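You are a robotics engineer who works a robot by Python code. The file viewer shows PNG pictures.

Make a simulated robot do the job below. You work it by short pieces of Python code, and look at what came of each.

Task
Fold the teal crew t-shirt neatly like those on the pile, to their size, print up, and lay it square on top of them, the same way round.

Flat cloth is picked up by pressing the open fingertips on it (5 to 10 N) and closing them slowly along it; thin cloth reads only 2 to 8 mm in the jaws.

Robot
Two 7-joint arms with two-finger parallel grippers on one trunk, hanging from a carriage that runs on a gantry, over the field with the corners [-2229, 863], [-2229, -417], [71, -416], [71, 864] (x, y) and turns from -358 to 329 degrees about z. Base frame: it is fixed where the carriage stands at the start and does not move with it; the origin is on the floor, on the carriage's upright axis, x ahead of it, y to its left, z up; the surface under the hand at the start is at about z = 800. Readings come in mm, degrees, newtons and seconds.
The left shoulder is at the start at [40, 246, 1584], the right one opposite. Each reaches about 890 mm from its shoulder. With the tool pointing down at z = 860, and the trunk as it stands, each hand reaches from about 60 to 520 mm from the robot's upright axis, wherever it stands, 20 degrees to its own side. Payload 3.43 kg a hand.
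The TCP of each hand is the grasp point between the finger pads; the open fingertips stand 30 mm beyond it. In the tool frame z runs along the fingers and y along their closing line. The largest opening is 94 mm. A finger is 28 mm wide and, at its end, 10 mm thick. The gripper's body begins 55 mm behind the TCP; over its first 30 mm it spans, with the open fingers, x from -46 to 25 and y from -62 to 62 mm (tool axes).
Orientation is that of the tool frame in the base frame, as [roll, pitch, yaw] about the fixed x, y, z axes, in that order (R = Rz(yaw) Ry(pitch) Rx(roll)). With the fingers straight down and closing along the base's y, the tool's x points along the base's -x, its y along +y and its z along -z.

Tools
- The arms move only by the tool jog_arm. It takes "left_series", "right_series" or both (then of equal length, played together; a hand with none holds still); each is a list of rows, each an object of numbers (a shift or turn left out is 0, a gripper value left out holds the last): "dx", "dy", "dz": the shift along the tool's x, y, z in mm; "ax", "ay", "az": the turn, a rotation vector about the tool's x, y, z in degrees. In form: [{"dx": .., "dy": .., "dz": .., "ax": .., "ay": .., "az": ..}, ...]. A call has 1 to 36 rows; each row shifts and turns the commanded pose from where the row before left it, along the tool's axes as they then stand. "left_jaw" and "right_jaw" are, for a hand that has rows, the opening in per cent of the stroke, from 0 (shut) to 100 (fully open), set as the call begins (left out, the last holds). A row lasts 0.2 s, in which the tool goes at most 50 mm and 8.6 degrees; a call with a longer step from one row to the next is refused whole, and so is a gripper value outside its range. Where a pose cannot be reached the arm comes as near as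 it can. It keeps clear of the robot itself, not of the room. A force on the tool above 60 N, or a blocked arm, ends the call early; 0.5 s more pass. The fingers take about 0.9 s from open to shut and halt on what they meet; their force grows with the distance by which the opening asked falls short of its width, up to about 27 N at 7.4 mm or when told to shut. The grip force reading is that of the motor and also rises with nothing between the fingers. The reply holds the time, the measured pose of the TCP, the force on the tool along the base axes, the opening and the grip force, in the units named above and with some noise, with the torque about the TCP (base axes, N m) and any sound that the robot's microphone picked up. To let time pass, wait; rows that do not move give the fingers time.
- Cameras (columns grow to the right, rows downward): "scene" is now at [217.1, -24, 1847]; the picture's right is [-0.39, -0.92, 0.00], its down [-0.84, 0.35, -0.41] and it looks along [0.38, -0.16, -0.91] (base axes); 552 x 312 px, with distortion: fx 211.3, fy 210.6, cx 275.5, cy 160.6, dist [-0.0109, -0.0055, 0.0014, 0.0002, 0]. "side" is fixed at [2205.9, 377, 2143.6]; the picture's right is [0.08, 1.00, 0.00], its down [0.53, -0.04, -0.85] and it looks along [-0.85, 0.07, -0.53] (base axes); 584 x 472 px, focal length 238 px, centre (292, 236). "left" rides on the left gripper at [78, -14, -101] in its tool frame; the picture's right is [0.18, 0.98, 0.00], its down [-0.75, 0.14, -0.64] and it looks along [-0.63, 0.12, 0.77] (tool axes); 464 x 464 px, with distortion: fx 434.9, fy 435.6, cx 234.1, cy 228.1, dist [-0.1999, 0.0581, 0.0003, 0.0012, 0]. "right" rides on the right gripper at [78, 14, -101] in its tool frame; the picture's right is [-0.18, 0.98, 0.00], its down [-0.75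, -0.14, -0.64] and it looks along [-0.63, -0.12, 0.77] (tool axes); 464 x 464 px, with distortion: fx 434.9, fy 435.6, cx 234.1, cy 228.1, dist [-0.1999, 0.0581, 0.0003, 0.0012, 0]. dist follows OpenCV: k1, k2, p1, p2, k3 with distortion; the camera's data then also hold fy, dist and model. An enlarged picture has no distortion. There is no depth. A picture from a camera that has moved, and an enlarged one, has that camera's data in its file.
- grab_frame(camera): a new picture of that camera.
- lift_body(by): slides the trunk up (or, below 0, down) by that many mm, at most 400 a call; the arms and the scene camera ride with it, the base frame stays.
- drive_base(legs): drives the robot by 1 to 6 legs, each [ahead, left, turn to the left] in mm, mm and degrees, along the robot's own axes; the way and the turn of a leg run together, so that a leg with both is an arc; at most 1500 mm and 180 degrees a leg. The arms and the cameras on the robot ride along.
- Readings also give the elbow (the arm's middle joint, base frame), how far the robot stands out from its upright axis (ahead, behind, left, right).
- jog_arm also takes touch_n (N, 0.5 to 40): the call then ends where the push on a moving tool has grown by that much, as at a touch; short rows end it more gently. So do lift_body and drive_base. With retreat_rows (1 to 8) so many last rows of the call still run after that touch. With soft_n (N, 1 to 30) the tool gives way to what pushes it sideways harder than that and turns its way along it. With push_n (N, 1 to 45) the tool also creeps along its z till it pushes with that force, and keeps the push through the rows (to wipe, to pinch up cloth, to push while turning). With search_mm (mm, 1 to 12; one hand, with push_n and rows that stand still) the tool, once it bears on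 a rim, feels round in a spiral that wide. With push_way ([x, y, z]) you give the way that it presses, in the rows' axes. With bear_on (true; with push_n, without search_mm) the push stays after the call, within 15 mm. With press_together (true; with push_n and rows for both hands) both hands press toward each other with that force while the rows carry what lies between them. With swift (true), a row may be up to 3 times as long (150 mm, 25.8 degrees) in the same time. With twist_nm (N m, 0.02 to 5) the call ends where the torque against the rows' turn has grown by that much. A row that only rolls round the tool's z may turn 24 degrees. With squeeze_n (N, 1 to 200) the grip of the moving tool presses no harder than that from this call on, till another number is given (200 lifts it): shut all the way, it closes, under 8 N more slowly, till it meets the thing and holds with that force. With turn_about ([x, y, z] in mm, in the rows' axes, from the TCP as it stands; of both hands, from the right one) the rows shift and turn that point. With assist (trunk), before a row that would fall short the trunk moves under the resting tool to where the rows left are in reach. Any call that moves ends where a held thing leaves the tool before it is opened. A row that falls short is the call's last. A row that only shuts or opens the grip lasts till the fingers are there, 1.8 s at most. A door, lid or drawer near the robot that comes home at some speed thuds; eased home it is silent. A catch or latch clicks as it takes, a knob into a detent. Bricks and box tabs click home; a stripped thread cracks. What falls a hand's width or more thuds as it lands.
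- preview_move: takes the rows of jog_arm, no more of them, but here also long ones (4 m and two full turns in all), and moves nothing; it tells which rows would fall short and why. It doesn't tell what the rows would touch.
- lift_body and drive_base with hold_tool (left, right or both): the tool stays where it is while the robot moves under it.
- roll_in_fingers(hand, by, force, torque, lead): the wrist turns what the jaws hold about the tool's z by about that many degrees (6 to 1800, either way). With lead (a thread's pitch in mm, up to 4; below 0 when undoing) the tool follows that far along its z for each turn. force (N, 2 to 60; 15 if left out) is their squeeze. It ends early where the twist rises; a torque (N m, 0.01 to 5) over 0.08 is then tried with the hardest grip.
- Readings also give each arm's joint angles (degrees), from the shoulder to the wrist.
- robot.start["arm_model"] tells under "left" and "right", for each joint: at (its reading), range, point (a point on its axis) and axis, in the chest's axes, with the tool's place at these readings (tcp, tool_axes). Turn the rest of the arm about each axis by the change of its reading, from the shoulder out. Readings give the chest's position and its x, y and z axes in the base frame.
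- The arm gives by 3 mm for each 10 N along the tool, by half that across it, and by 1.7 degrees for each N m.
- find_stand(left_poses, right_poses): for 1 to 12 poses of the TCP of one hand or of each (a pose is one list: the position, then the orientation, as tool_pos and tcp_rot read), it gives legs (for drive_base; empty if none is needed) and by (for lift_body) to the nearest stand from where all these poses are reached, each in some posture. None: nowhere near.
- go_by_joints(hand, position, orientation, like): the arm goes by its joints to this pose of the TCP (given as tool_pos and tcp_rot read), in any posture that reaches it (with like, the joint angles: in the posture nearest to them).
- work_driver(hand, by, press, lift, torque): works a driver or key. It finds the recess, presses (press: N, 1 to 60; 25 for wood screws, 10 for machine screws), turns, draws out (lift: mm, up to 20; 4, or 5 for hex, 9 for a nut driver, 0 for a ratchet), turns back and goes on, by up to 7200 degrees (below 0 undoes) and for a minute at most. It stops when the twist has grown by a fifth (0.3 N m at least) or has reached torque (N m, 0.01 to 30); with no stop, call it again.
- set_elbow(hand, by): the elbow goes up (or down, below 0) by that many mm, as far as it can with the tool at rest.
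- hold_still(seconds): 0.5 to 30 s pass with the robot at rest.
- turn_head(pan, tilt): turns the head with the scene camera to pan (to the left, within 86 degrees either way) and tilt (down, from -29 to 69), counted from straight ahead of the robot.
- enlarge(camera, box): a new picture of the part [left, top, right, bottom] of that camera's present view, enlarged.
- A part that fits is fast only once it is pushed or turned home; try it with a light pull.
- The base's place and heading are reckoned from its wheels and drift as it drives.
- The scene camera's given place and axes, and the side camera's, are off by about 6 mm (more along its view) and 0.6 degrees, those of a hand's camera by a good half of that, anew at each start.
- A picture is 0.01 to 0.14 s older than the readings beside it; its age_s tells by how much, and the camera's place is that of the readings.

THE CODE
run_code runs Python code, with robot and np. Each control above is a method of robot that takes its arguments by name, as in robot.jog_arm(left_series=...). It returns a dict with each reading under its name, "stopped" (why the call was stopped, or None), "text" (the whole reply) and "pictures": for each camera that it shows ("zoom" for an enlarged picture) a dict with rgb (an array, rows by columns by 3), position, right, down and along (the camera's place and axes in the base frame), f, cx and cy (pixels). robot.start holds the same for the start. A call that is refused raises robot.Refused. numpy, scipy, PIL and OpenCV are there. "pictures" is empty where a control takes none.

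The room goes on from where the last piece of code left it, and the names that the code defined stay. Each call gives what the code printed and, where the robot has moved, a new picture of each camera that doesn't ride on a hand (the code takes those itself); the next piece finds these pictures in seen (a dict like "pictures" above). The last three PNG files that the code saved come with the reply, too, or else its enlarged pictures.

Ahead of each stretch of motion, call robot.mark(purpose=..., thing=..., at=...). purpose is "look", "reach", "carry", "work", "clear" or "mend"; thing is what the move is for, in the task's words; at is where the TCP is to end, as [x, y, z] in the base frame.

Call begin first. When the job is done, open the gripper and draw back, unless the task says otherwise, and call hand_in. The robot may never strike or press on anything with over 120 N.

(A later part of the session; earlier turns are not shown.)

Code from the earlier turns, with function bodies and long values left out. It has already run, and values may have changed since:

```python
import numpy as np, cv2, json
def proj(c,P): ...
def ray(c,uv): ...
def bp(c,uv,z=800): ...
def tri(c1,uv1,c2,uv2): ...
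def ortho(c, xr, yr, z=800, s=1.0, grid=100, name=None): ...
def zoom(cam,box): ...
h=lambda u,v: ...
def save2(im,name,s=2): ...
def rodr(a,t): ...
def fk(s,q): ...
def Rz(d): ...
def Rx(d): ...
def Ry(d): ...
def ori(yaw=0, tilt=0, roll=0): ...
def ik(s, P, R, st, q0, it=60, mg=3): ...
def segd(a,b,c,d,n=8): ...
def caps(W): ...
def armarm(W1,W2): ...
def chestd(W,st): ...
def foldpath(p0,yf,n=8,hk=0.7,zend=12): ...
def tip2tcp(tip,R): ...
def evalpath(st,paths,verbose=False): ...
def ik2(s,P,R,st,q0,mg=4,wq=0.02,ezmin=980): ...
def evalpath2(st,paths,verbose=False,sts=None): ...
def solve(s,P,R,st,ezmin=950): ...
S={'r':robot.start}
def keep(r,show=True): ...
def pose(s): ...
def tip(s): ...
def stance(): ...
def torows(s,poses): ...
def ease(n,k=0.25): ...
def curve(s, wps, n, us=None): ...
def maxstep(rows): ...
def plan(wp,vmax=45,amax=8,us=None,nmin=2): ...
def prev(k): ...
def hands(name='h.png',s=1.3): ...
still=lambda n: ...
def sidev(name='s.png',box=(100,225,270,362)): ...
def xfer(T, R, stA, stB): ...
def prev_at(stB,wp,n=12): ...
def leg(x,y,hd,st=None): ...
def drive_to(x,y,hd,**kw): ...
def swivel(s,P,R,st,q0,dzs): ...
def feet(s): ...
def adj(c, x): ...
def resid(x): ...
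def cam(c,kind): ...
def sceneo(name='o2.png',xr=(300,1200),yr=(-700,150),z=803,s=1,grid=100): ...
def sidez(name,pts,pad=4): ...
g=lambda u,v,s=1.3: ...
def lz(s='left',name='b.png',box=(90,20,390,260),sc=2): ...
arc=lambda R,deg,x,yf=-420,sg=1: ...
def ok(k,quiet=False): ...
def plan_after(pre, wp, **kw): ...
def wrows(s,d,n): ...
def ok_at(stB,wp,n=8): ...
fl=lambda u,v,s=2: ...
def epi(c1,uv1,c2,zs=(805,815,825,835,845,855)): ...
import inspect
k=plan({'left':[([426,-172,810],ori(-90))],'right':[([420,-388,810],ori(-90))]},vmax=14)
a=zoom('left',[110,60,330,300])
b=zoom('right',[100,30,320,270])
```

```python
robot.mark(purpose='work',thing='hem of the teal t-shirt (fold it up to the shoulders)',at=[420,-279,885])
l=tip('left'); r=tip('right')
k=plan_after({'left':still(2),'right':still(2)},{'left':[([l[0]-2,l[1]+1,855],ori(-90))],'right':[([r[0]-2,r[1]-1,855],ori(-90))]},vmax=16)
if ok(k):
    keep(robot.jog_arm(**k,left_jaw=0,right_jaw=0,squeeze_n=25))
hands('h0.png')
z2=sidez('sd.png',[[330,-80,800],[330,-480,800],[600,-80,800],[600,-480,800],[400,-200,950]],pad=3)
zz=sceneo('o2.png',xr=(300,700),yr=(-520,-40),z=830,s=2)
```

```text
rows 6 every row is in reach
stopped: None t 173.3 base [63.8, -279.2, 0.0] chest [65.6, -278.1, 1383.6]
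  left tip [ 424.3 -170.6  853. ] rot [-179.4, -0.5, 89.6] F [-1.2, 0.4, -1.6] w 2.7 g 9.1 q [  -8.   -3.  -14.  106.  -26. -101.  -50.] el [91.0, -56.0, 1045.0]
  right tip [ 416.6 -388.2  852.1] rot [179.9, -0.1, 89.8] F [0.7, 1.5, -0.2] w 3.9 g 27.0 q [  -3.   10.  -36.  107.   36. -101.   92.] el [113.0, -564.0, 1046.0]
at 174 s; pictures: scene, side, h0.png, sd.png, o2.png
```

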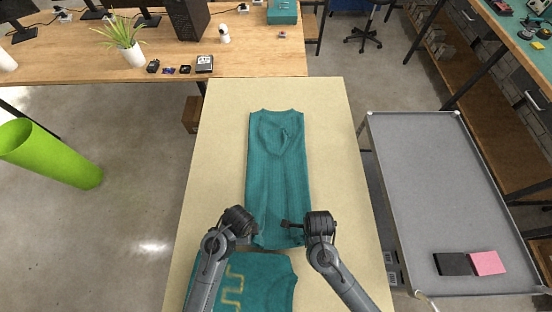

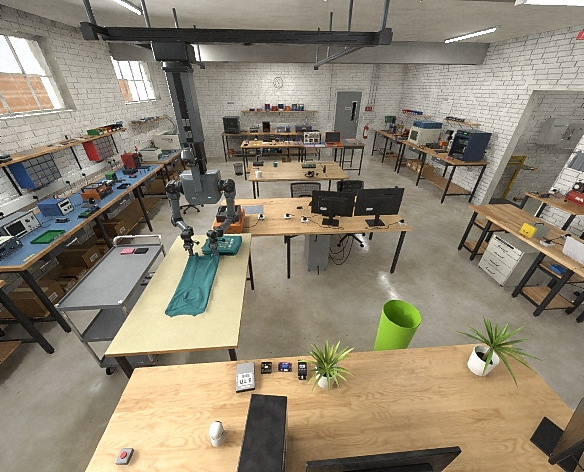

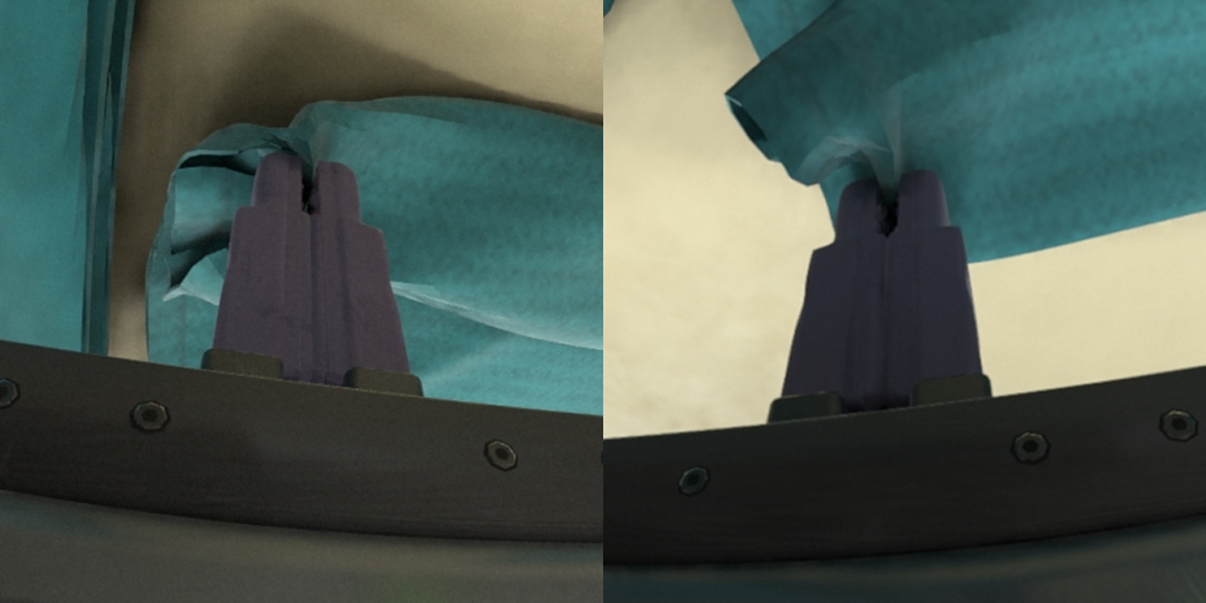

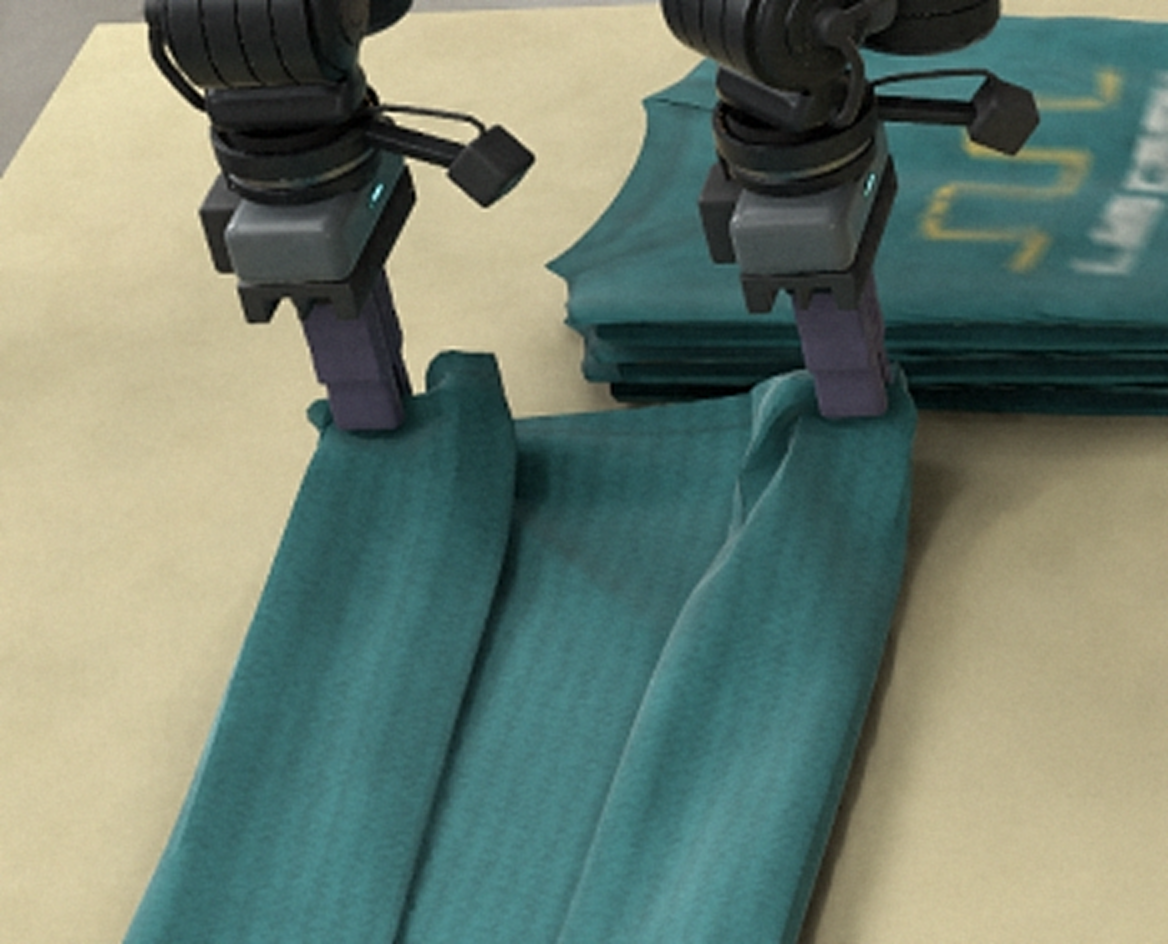

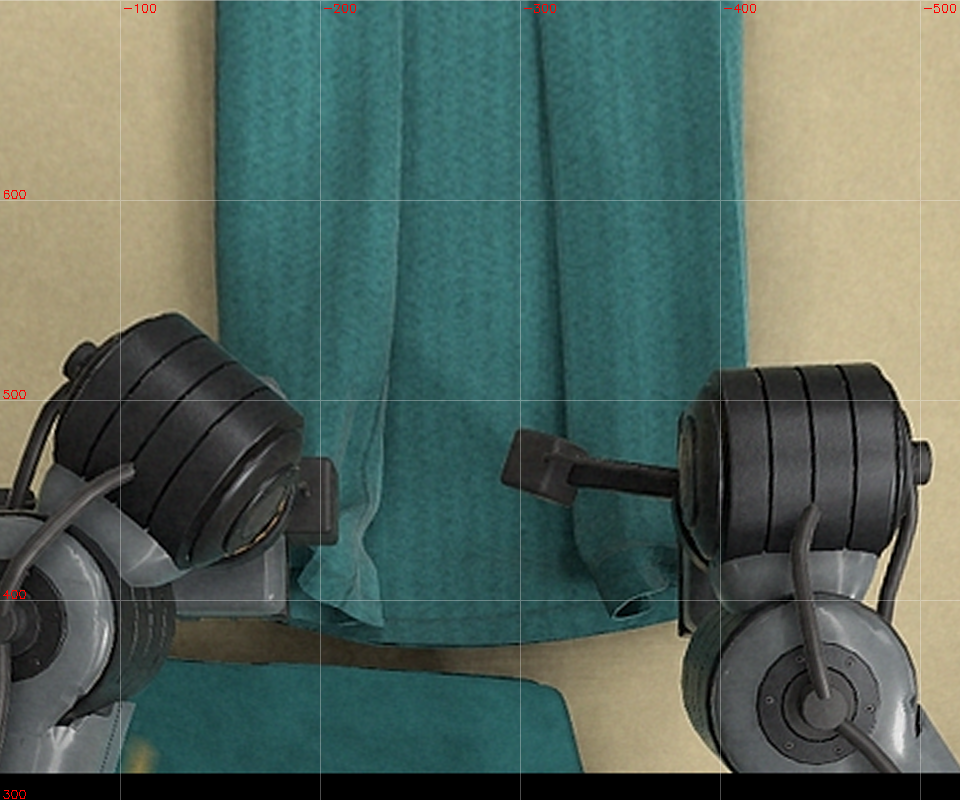

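```python
a=zoom('left',[90,60,330,300]); b=zoom('right',[80,30,320,270])
save2(np.hstack([a['rgb'],b['rgb']]),'hz.png',1.3)
A=bp(z2,*h(640,408),800) if False else None
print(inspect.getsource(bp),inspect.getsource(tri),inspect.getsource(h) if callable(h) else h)
for z in (805,815,825,835,845):
    print(z, bp(z2,*h(640,408),z).round(), bp(zz,*proj(zz,[[378,-285,830]])[0],z).round())
```

```text
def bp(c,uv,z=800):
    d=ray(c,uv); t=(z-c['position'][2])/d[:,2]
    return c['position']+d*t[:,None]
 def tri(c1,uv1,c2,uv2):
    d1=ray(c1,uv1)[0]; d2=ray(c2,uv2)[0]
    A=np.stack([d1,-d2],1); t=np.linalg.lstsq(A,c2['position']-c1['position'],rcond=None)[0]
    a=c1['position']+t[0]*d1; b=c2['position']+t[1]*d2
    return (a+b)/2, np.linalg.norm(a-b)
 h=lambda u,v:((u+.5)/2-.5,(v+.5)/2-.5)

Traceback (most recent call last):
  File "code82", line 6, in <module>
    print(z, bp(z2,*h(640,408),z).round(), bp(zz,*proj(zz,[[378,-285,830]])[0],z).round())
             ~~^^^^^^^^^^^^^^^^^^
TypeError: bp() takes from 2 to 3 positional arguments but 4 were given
at 174 s; pictures: hz.png
```

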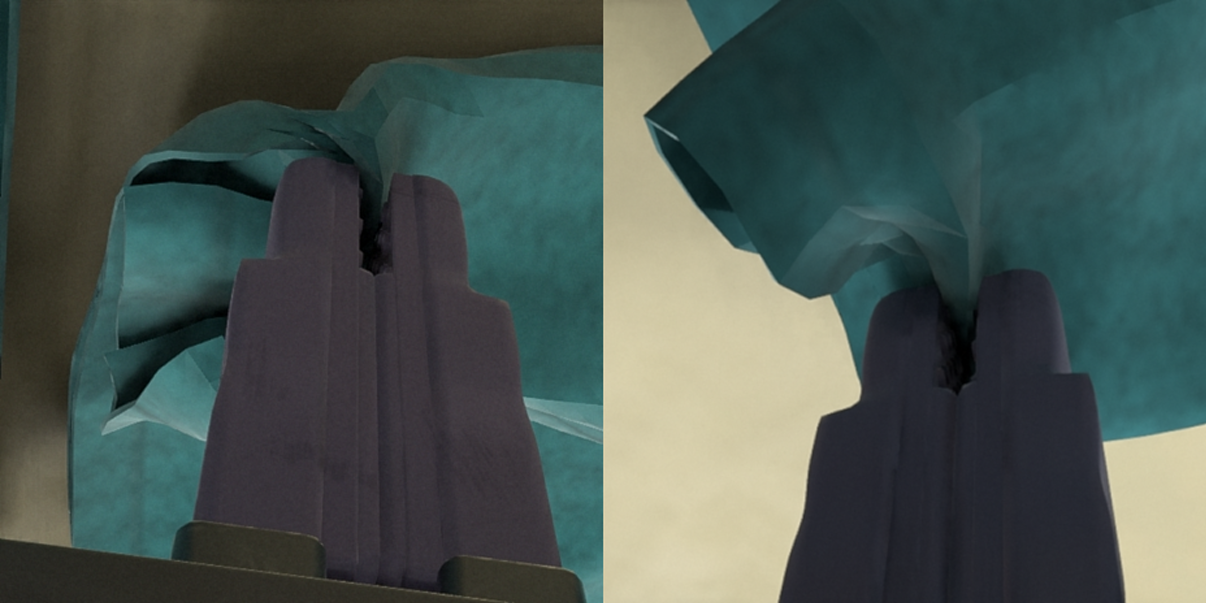

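```python
for z in (805,815,825,835,845):
    print(z, bp(z2,[h(640,408)],z).round(), bp(zz,proj(zz,[[378,-285,830]]),z).round(), '| near left', bp(z2,[h(740,396)],z).round(), bp(zz,proj(zz,[[382,-215,830]]),z).round())
z3=sidez('sd.png',[[350,-120,800],[350,-440,800],[500,-120,800],[500,-440,800],[400,-200,890]],pad=1)
zz2=sceneo('o2.png',xr=(300,1150),yr=(-520,-40),z=805,s=1.2)
```

```text
805 [[ 357. -296.  805.]] [[ 380. -285.  805.]] | near left [[ 350. -251.  805.]] [[ 384. -213.  805.]]
815 [[ 371. -291.  815.]] [[ 379. -285.  815.]] | near left [[ 364. -246.  815.]] [[ 383. -214.  815.]]
825 [[ 385. -286.  825.]] [[ 378. -285.  825.]] | near left [[ 378. -241.  825.]] [[ 382. -215.  825.]]
835 [[ 398. -281.  835.]] [[ 378. -285.  835.]] | near left [[ 392. -237.  835.]] [[ 382. -215.  835.]]
845 [[ 412. -276.  845.]] [[ 377. -285.  845.]] | near left [[ 406. -232.  845.]] [[ 381. -216.  845.]]
at 174 s; pictures: sd.png, o2.png
```

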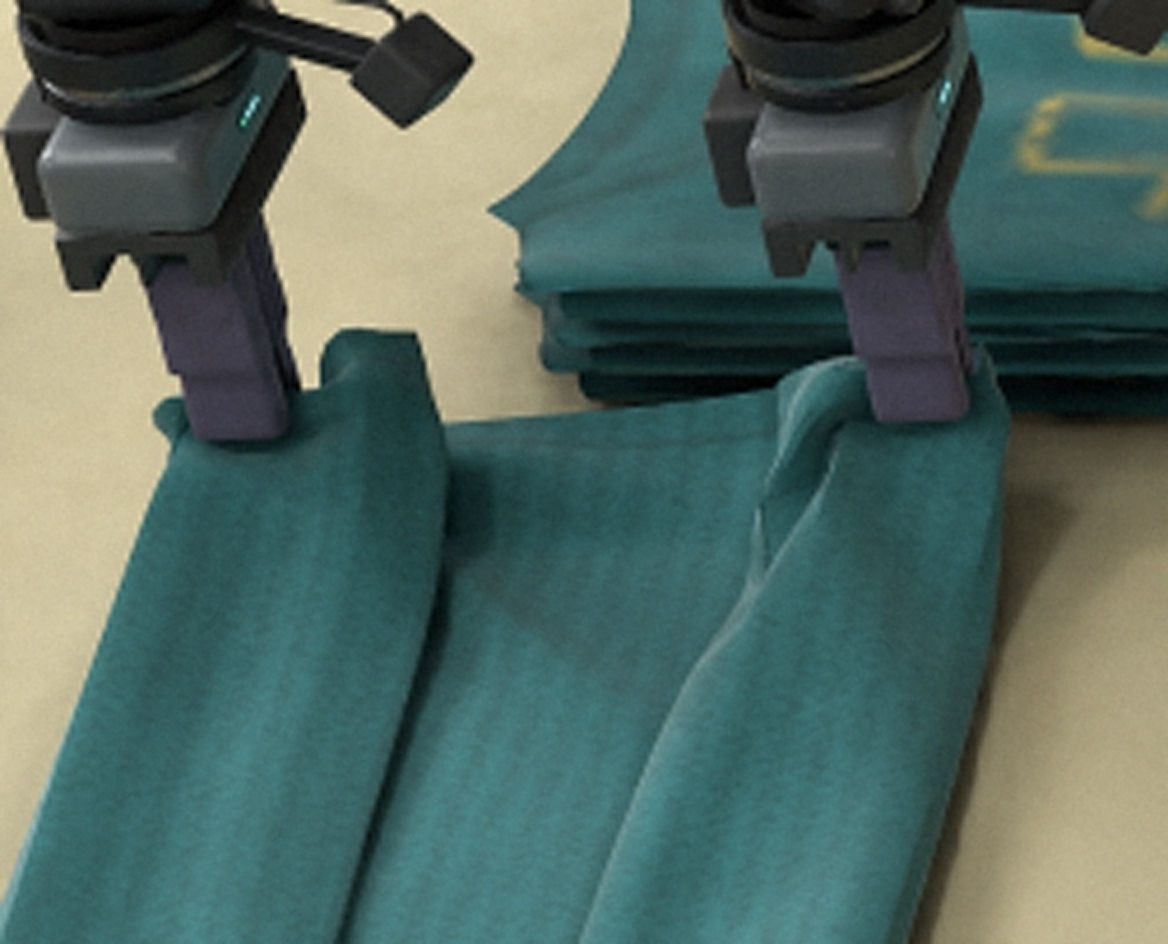

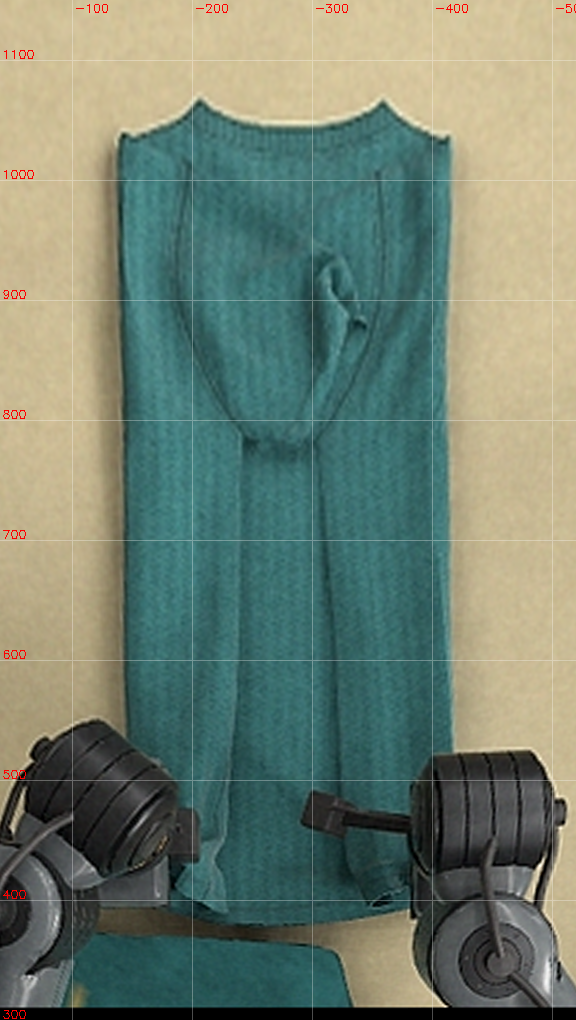

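```python
robot.mark(purpose='work',thing='hem of the teal t-shirt (fold it up to the shoulders)',at=[420,-279,1125])
keep(robot.lift_body(by=240))
z3=sidez('sd.png',[[330,-80,800],[330,-480,800],[1050,-80,800],[1050,-480,800],[400,-200,1250]],pad=3)
zz2=sceneo('o2.png',xr=(300,1150),yr=(-520,-40),z=805,s=1.2)
hands('h0.png')
for x,z in ((390,1130),(385,1150),(380,1170),(400,1210)):
    print(x,z,end=' '); ok(plan({'left':[([x+3,-166,z],ori(-90))],'right':[([x-3,-393,z],ori(-90))]},vmax=20))
```

```text
stopped: None t 177.2 base [63.8, -279.3, 0.0] chest [65.6, -278.2, 1623.7]
  left tip [ 424.3 -171.3 1091.8] rot [-179.5, -0.4, 89.8] F [1.4, -0.1, -0.9] w 2.7 g 9.1 q [  -8.   -3.  -15.  106.  -26. -101.  -50.] el [91.0, -55.0, 1285.0]
  right tip [ 417.  -388.5 1091.5] rot [179.9, -0.1, 89.7] F [0.5, 0.1, -2.3] w 3.9 g 26.8 q [  -3.   10.  -36.  107.   35. -100.   92.] el [113.0, -563.0, 1286.0]
390 1130 rows 3 every row is in reach
385 1150 rows 5 every row is in reach
380 1170 rows 6 every row is in reach
400 1210 rows 8 left hand would fall short: row 7, 8 (row 7: joint 6 at its end (1 is at the shoulder); short by 15.0 mm and 0.0 degrees; another posture of the arm reaches the last pose; with assist the robot looks for a place from which the row
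at 178 s; pictures: scene, side, sd.png, o2.png, h0.png
```

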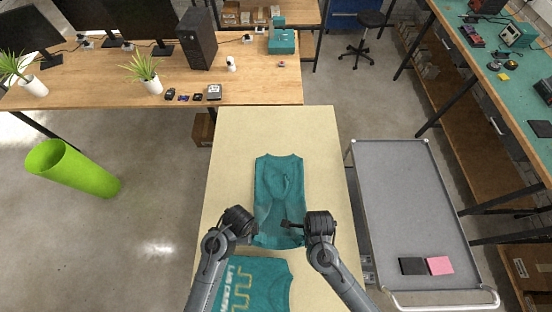

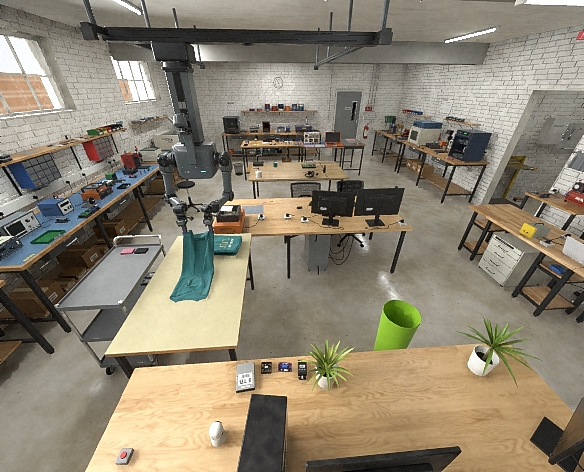

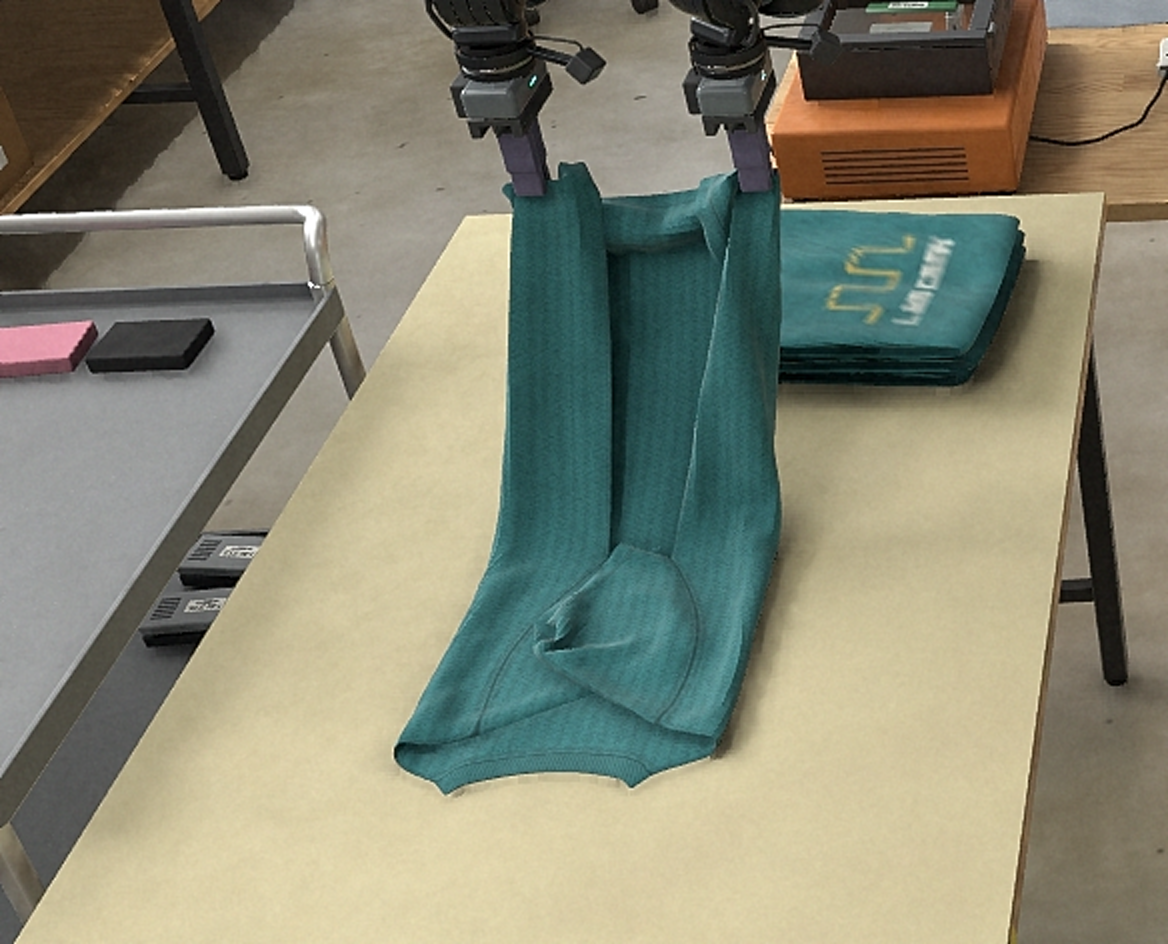

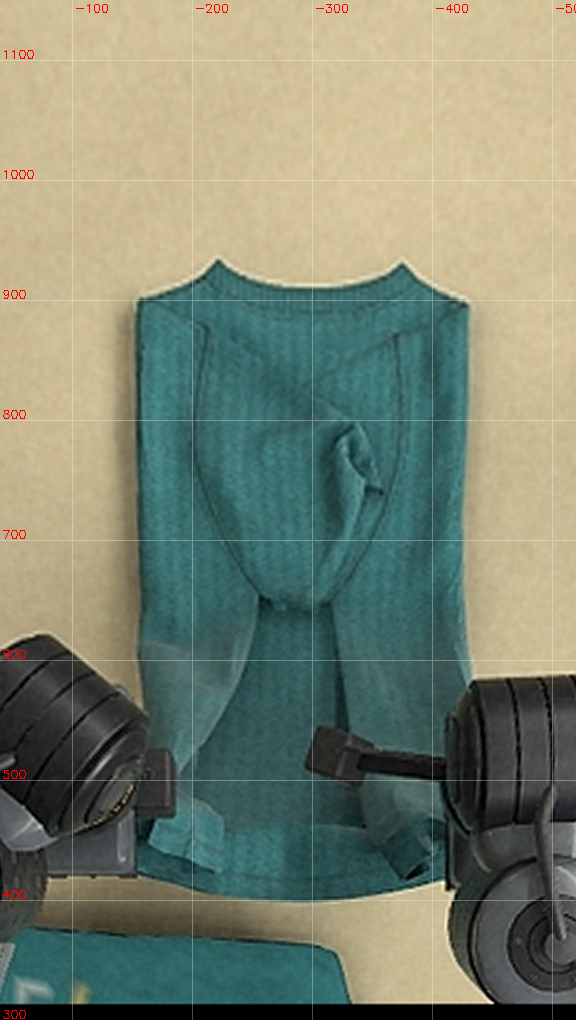

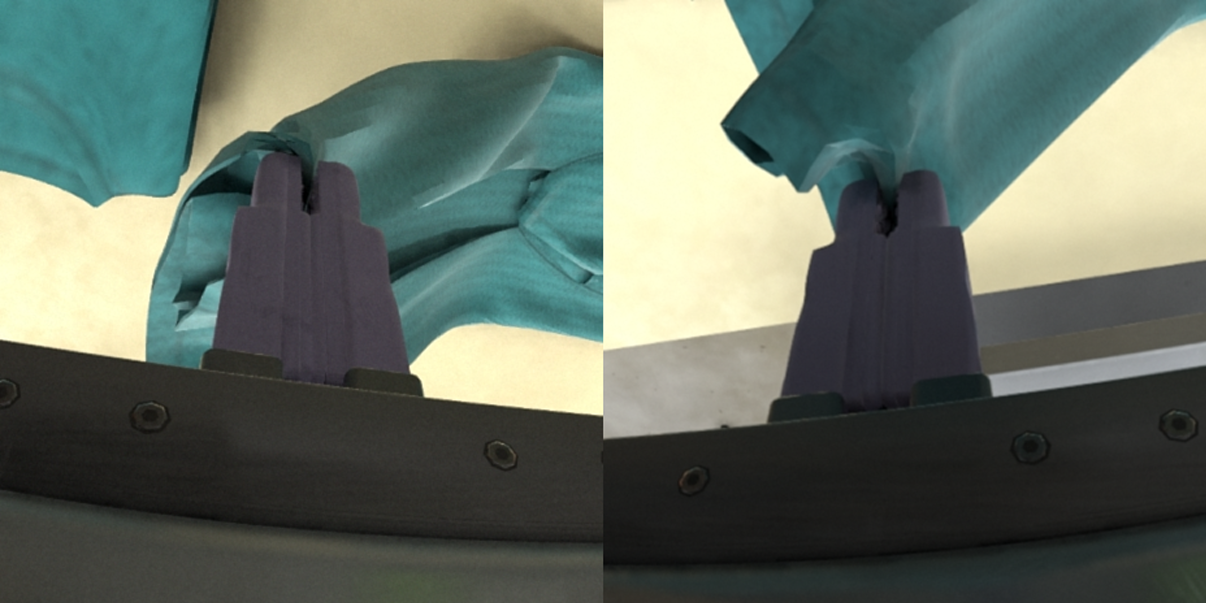

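```python
robot.mark(purpose='work',thing='hem of the teal t-shirt (fold it up to the shoulders)',at=[385,-280,1190])
k=plan({'left':[([388,-167,1160],ori(-90))],'right':[([382,-393,1160],ori(-90))]},vmax=16)
if ok(k): keep(robot.jog_arm(**k))
z3=sidez('sd.png',[[330,-80,800],[330,-480,800],[1000,-80,800],[1000,-480,800],[400,-200,1280]],pad=3)
zz2=sceneo('o2.png',xr=(300,950),yr=(-520,-40),z=805,s=1.6,grid=50)
```

```text
rows 6 every row is in reach
stopped: None t 179.3 base [63.9, -279.2, 0.0] chest [65.7, -278.2, 1623.6]
  left tip [ 388.1 -167.6 1160.9] rot [179.7, -0.2, 89.8] F [-0.8, -1.3, -1.7] w 2.7 g 9.3 q [ -14.   -6.  -14.  121.  -26. -111.  -53.] el [56.0, -73.0, 1290.0]
  right tip [ 382.2 -393.2 1160.2] rot [-179.7, -0.1, 90.3] F [1.2, -0.9, -1.8] w 3.9 g 26.7 q [  -2.   18.  -42.  122.   34. -112.  101.] el [118.0, -608.0, 1294.0]
at 180 s; pictures: scene, side, sd.png, o2.png
```

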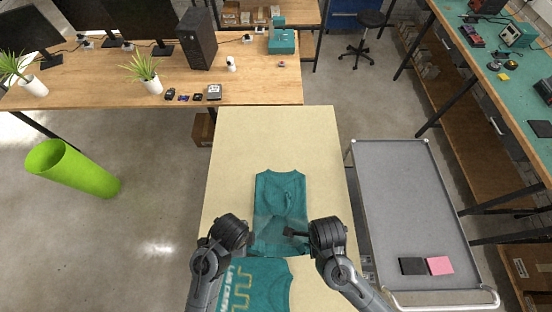

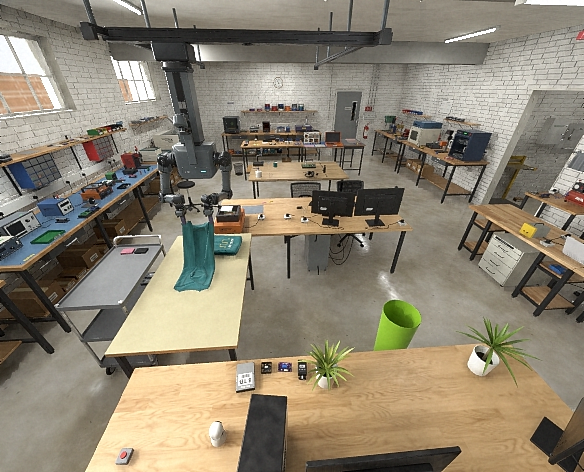

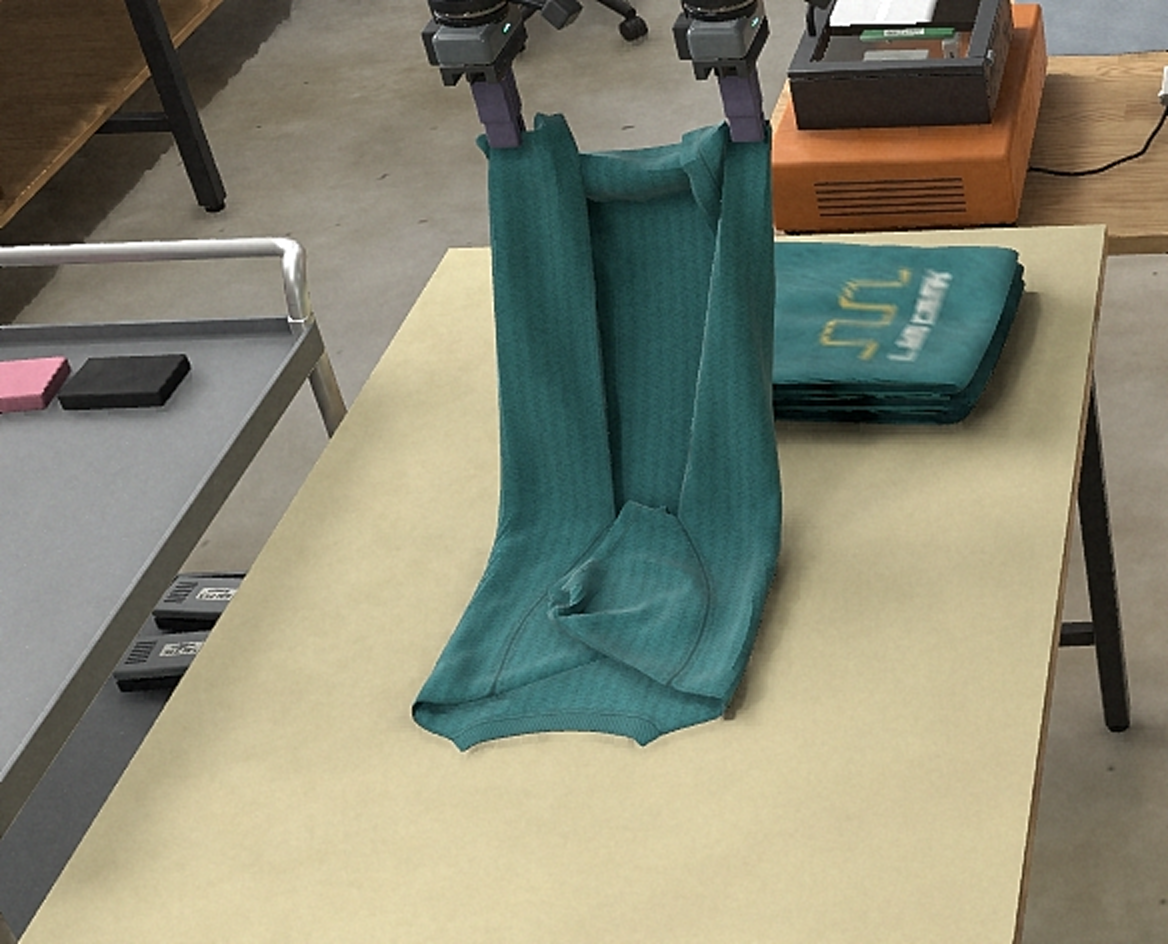

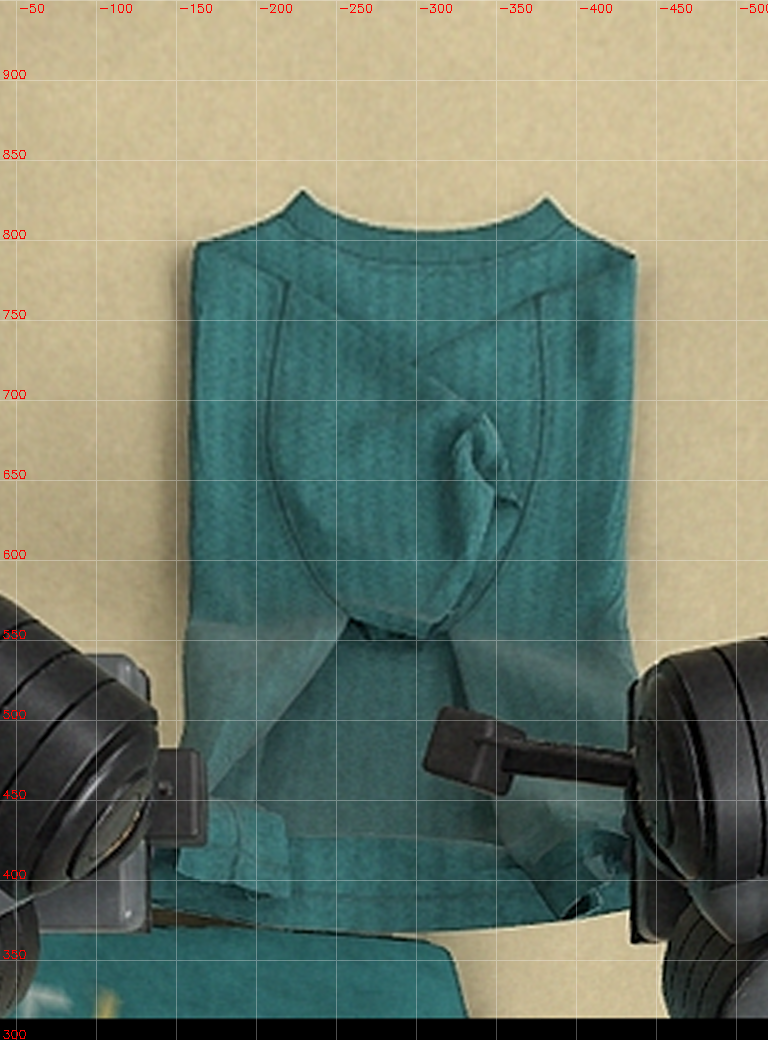

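```python
def LR(x,z,yc,lean=0,half=112,sk=3):
    R=Ry(-lean)@ori(-90); return {'left':([x+sk,yc+half+1,z],R),'right':([x-sk,yc-half+1,z],R)}
def WP(*a): return {s:[p[s] for p in a] for s in ('left','right')}
for xe,ze,le in ((600,992,0),(620,970,5),(640,950,10),(650,940,15)):
    wp=WP(LR(480,1112,-288),LR(xe,ze,-294,le)); print(xe,end=' '); ok(plan(wp,vmax=30))
st=stance()
for zc in (1400,1350,1300,1250):
    stB=(st[0],st[1],zc,0); out=[]
    for p in (LR(640,950,-294,10),LR(700,885,-296,10),LR(762,820,-298,10),LR(762,820,-298,0),LR(762,820,-298,20)):
        o=[]
        for s in ('left','right'):
            q,e,W=ik2(s,tip2tcp(*p[s]),p[s][1],stB,np.array(S['r'][s+'_joint angles']),mg=2,ezmin=900); o.append((round(e),round(q[3]),round(q[5])))
        out.append(o)
    print(zc,out)
```

```text
600 rows 12 every row is in reach
620 rows 14 every row is in reach
640 rows 16 every row is in reach
650 rows 17 every row is in reach
1400 [[(0, 81, -96), (0, 84, -97)], [(0, 54, -79), (0, 59, -81)], [(29, 20, -55), (19, 20, -56)], [(52, 20, -62), (43, 20, -63)], [(8, 20, -47), (0, 24, -50)]]
1350 [[(0, 86, -103), (0, 89, -104)], [(0, 62, -87), (0, 66, -89)], [(10, 20, -62), (1, 22, -64)], [(34, 20, -68), (25, 20, -70)], [(0, 36, -60), (0, 44, -63)]]
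1300 [[(0, 90, -110), (0, 93, -111)], [(0, 68, -95), (0, 72, -96)], [(0, 30, -73), (0, 40, -77)], [(19, 20, -75), (9, 20, -76)], [(0, 49, -70), (0, 55, -72)]]
1250 [[(11, 94, -113), (15, 97, -113)], [(0, 73, -102), (0, 77, -103)], [(0, 42, -82), (0, 49, -85)], [(6, 20, -81), (0, 27, -85)], [(0, 57, -78), (0, 62, -80)]]
at 180 s; pictures: scene, side
```

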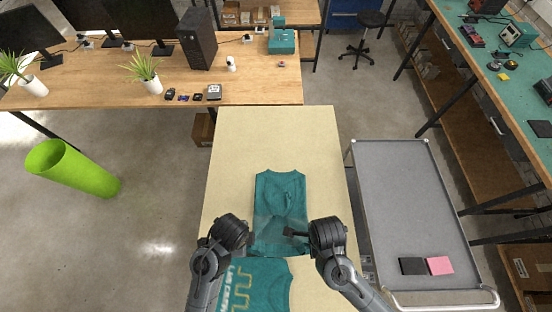

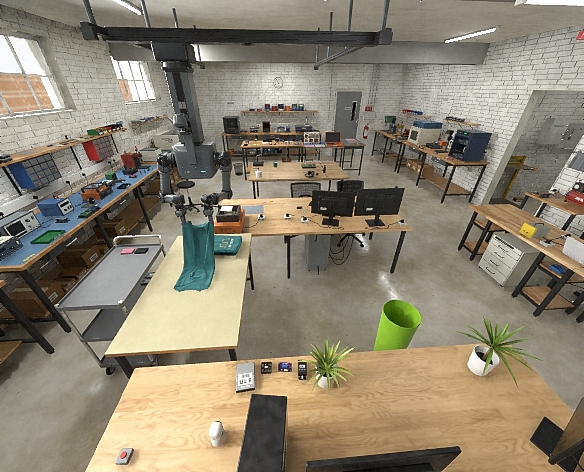

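```python
robot.mark(purpose='work',thing='hem of the teal t-shirt (fold it up to the shoulders)',at=[635,-294,980])
k=plan(WP(LR(480,1114,-288),LR(640,955,-294,10)),vmax=26)
if ok(k): keep(robot.jog_arm(**k))
z3=sidez('sd.png',[[330,-80,800],[330,-480,800],[900,-80,800],[900,-480,800],[640,-200,1100]],pad=3)
zz2=sceneo('o2.png',xr=(300,950),yr=(-520,-40),z=808,s=1.6,grid=50)
hands('h0.png')
```

```text
rows 17 every row is in reach
stopped: None t 183.7 base [63.8, -279.2, 0.0] chest [65.6, -278.1, 1623.7]
  left tip [ 641.4 -180.1  954. ] rot [170.3, 0.3, 90.2] F [0.9, -1.3, 0.5] w 2.6 g 9.0 q [ 34.  -4. -26.  31. -12. -54. -54.] el [316.0, -71.0, 1359.0]
  right tip [ 637.6 -405.8  955.9] rot [170.0, 0.2, 90.0] F [-0.3, 0.3, 0.2] w 3.9 g 27.0 q [ 28. -11.  -4.  38.  17. -56.  84.] el [287.0, -457.0, 1344.1]
at 185 s; pictures: scene, side, sd.png, o2.png, h0.png
```

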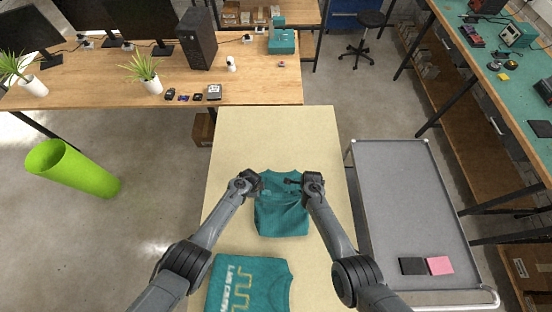

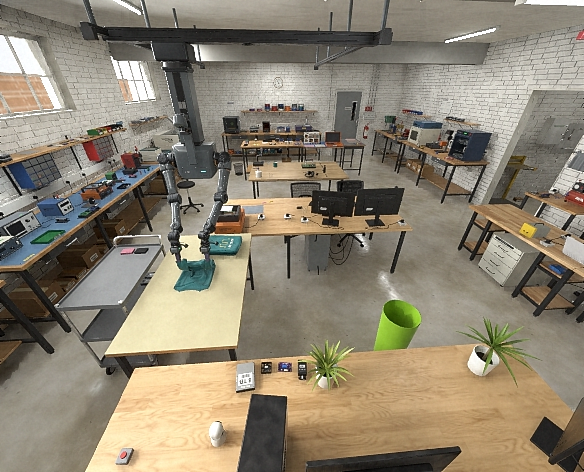

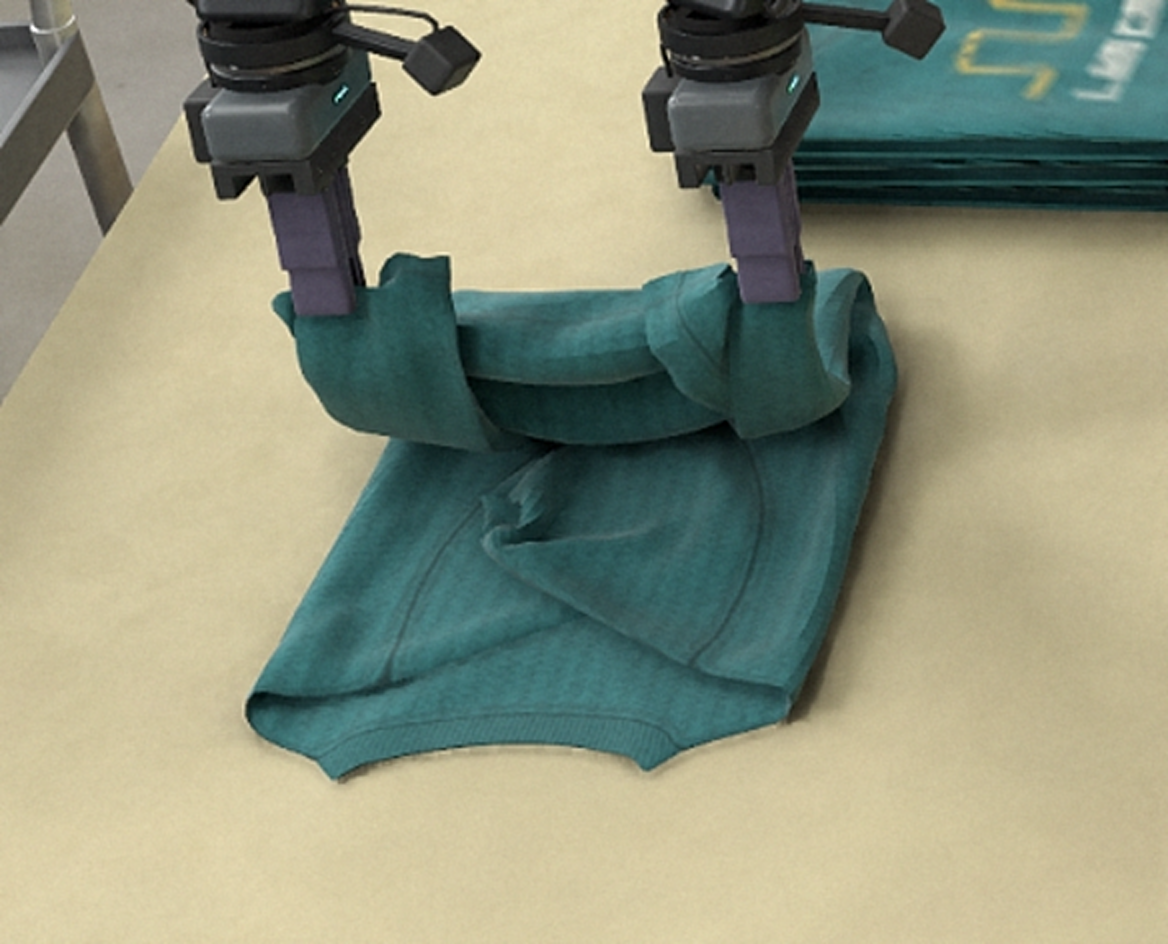

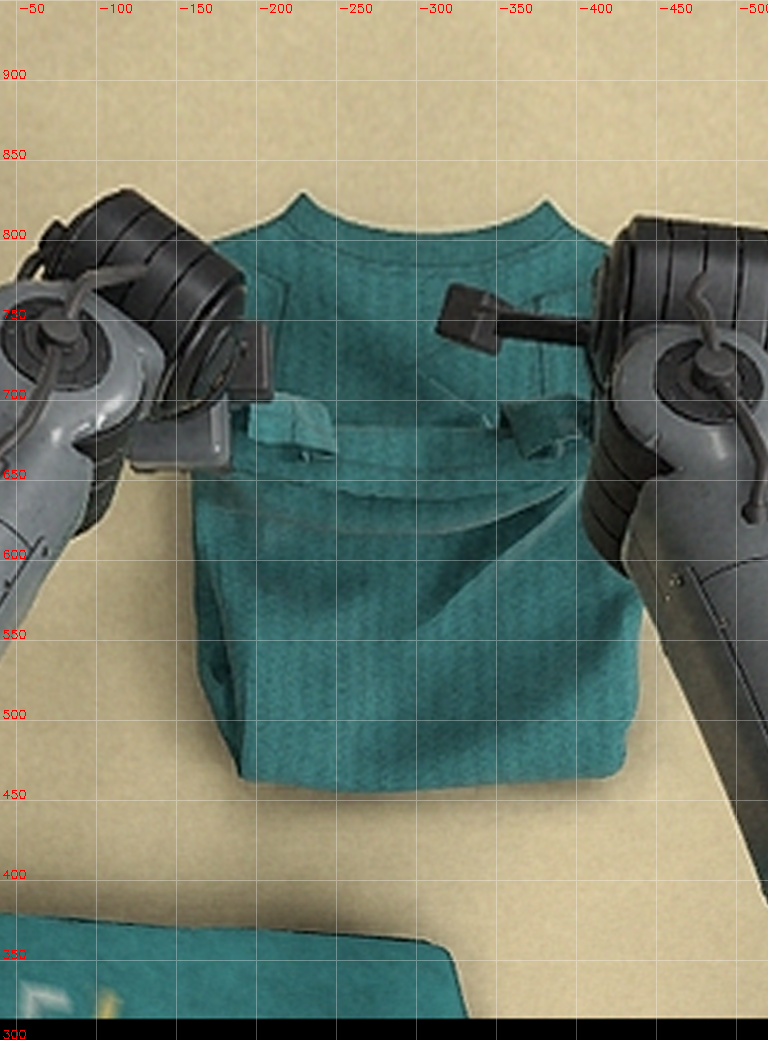

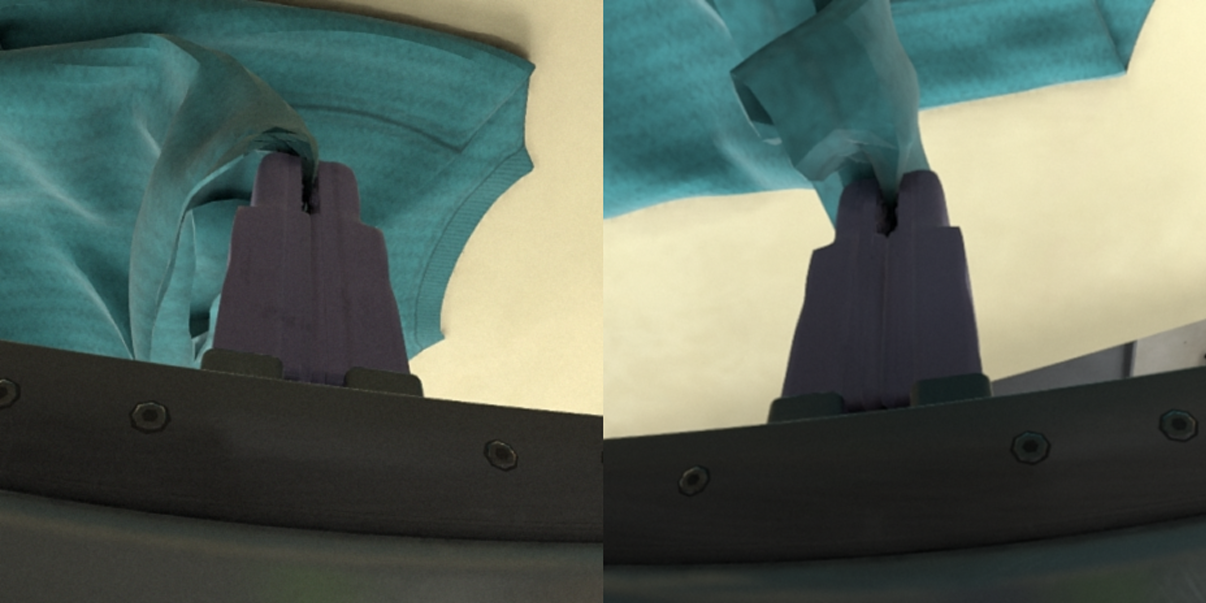

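```python
robot.mark(purpose='work',thing='hem of the teal t-shirt (fold it up to the shoulders)',at=[745,-298,890])
r=keep(robot.lift_body(by=-320,hold_tool='both')); print(r.get('cut short'))
k=plan(WP(LR(700,925,-296,11),LR(748,862,-298,12)),vmax=18)
if ok(k): keep(robot.jog_arm(**k))
z3=sidez('sd.png',[[400,-80,800],[400,-480,800],[900,-80,800],[900,-480,800],[640,-200,1000]],pad=3)
zz2=sceneo('o2.png',xr=(350,950),yr=(-520,-40),z=812,s=1.6,grid=50)
hands('h0.png')
```

```text
stopped: None t 190.1 base [63.8, -279.2, 0.0] chest [65.7, -278.2, 1302.9]
  left tip [ 642.1 -180.4  954.7] rot [170.3, 0.3, 90.3] F [0.6, -1.1, -0.1] w 2.6 g 9.2 q [  28.  -12.   -6.   90.  -25. -111.  -57.] el [289.0, -103.0, 1025.0]
  right tip [ 637.8 -405.9  956.9] rot [169.9, 0.1, 89.9] F [-0.3, -0.2, -2.1] w 3.9 g 27.2 q [  31.    3.  -27.   92.   32. -113.   85.] el [302.0, -528.0, 1025.0]
None
rows 11 every row is in reach
stopped: None t 193.1 base [63.8, -279.2, 0.0] chest [65.7, -278.1, 1302.9]
  left tip [ 751.3 -184.4  861.1] rot [167.9, -0.1, 90.0] F [0.4, -0.9, -0.2] w 2.7 g 9.0 q [ 45.  -6. -14.  49. -20. -82. -55.] el [364.0, -73.0, 1086.0]
  right tip [ 744.7 -409.2  862. ] rot [167.9, 0.0, 90.1] F [-1.1, 1.7, 0.4] w 4.1 g 26.8 q [ 41.  -9. -11.  55.  25. -84.  79.] el [346.0, -464.0, 1070.0]
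at 195 s; pictures: scene, side, sd.png, o2.png, h0.png
```

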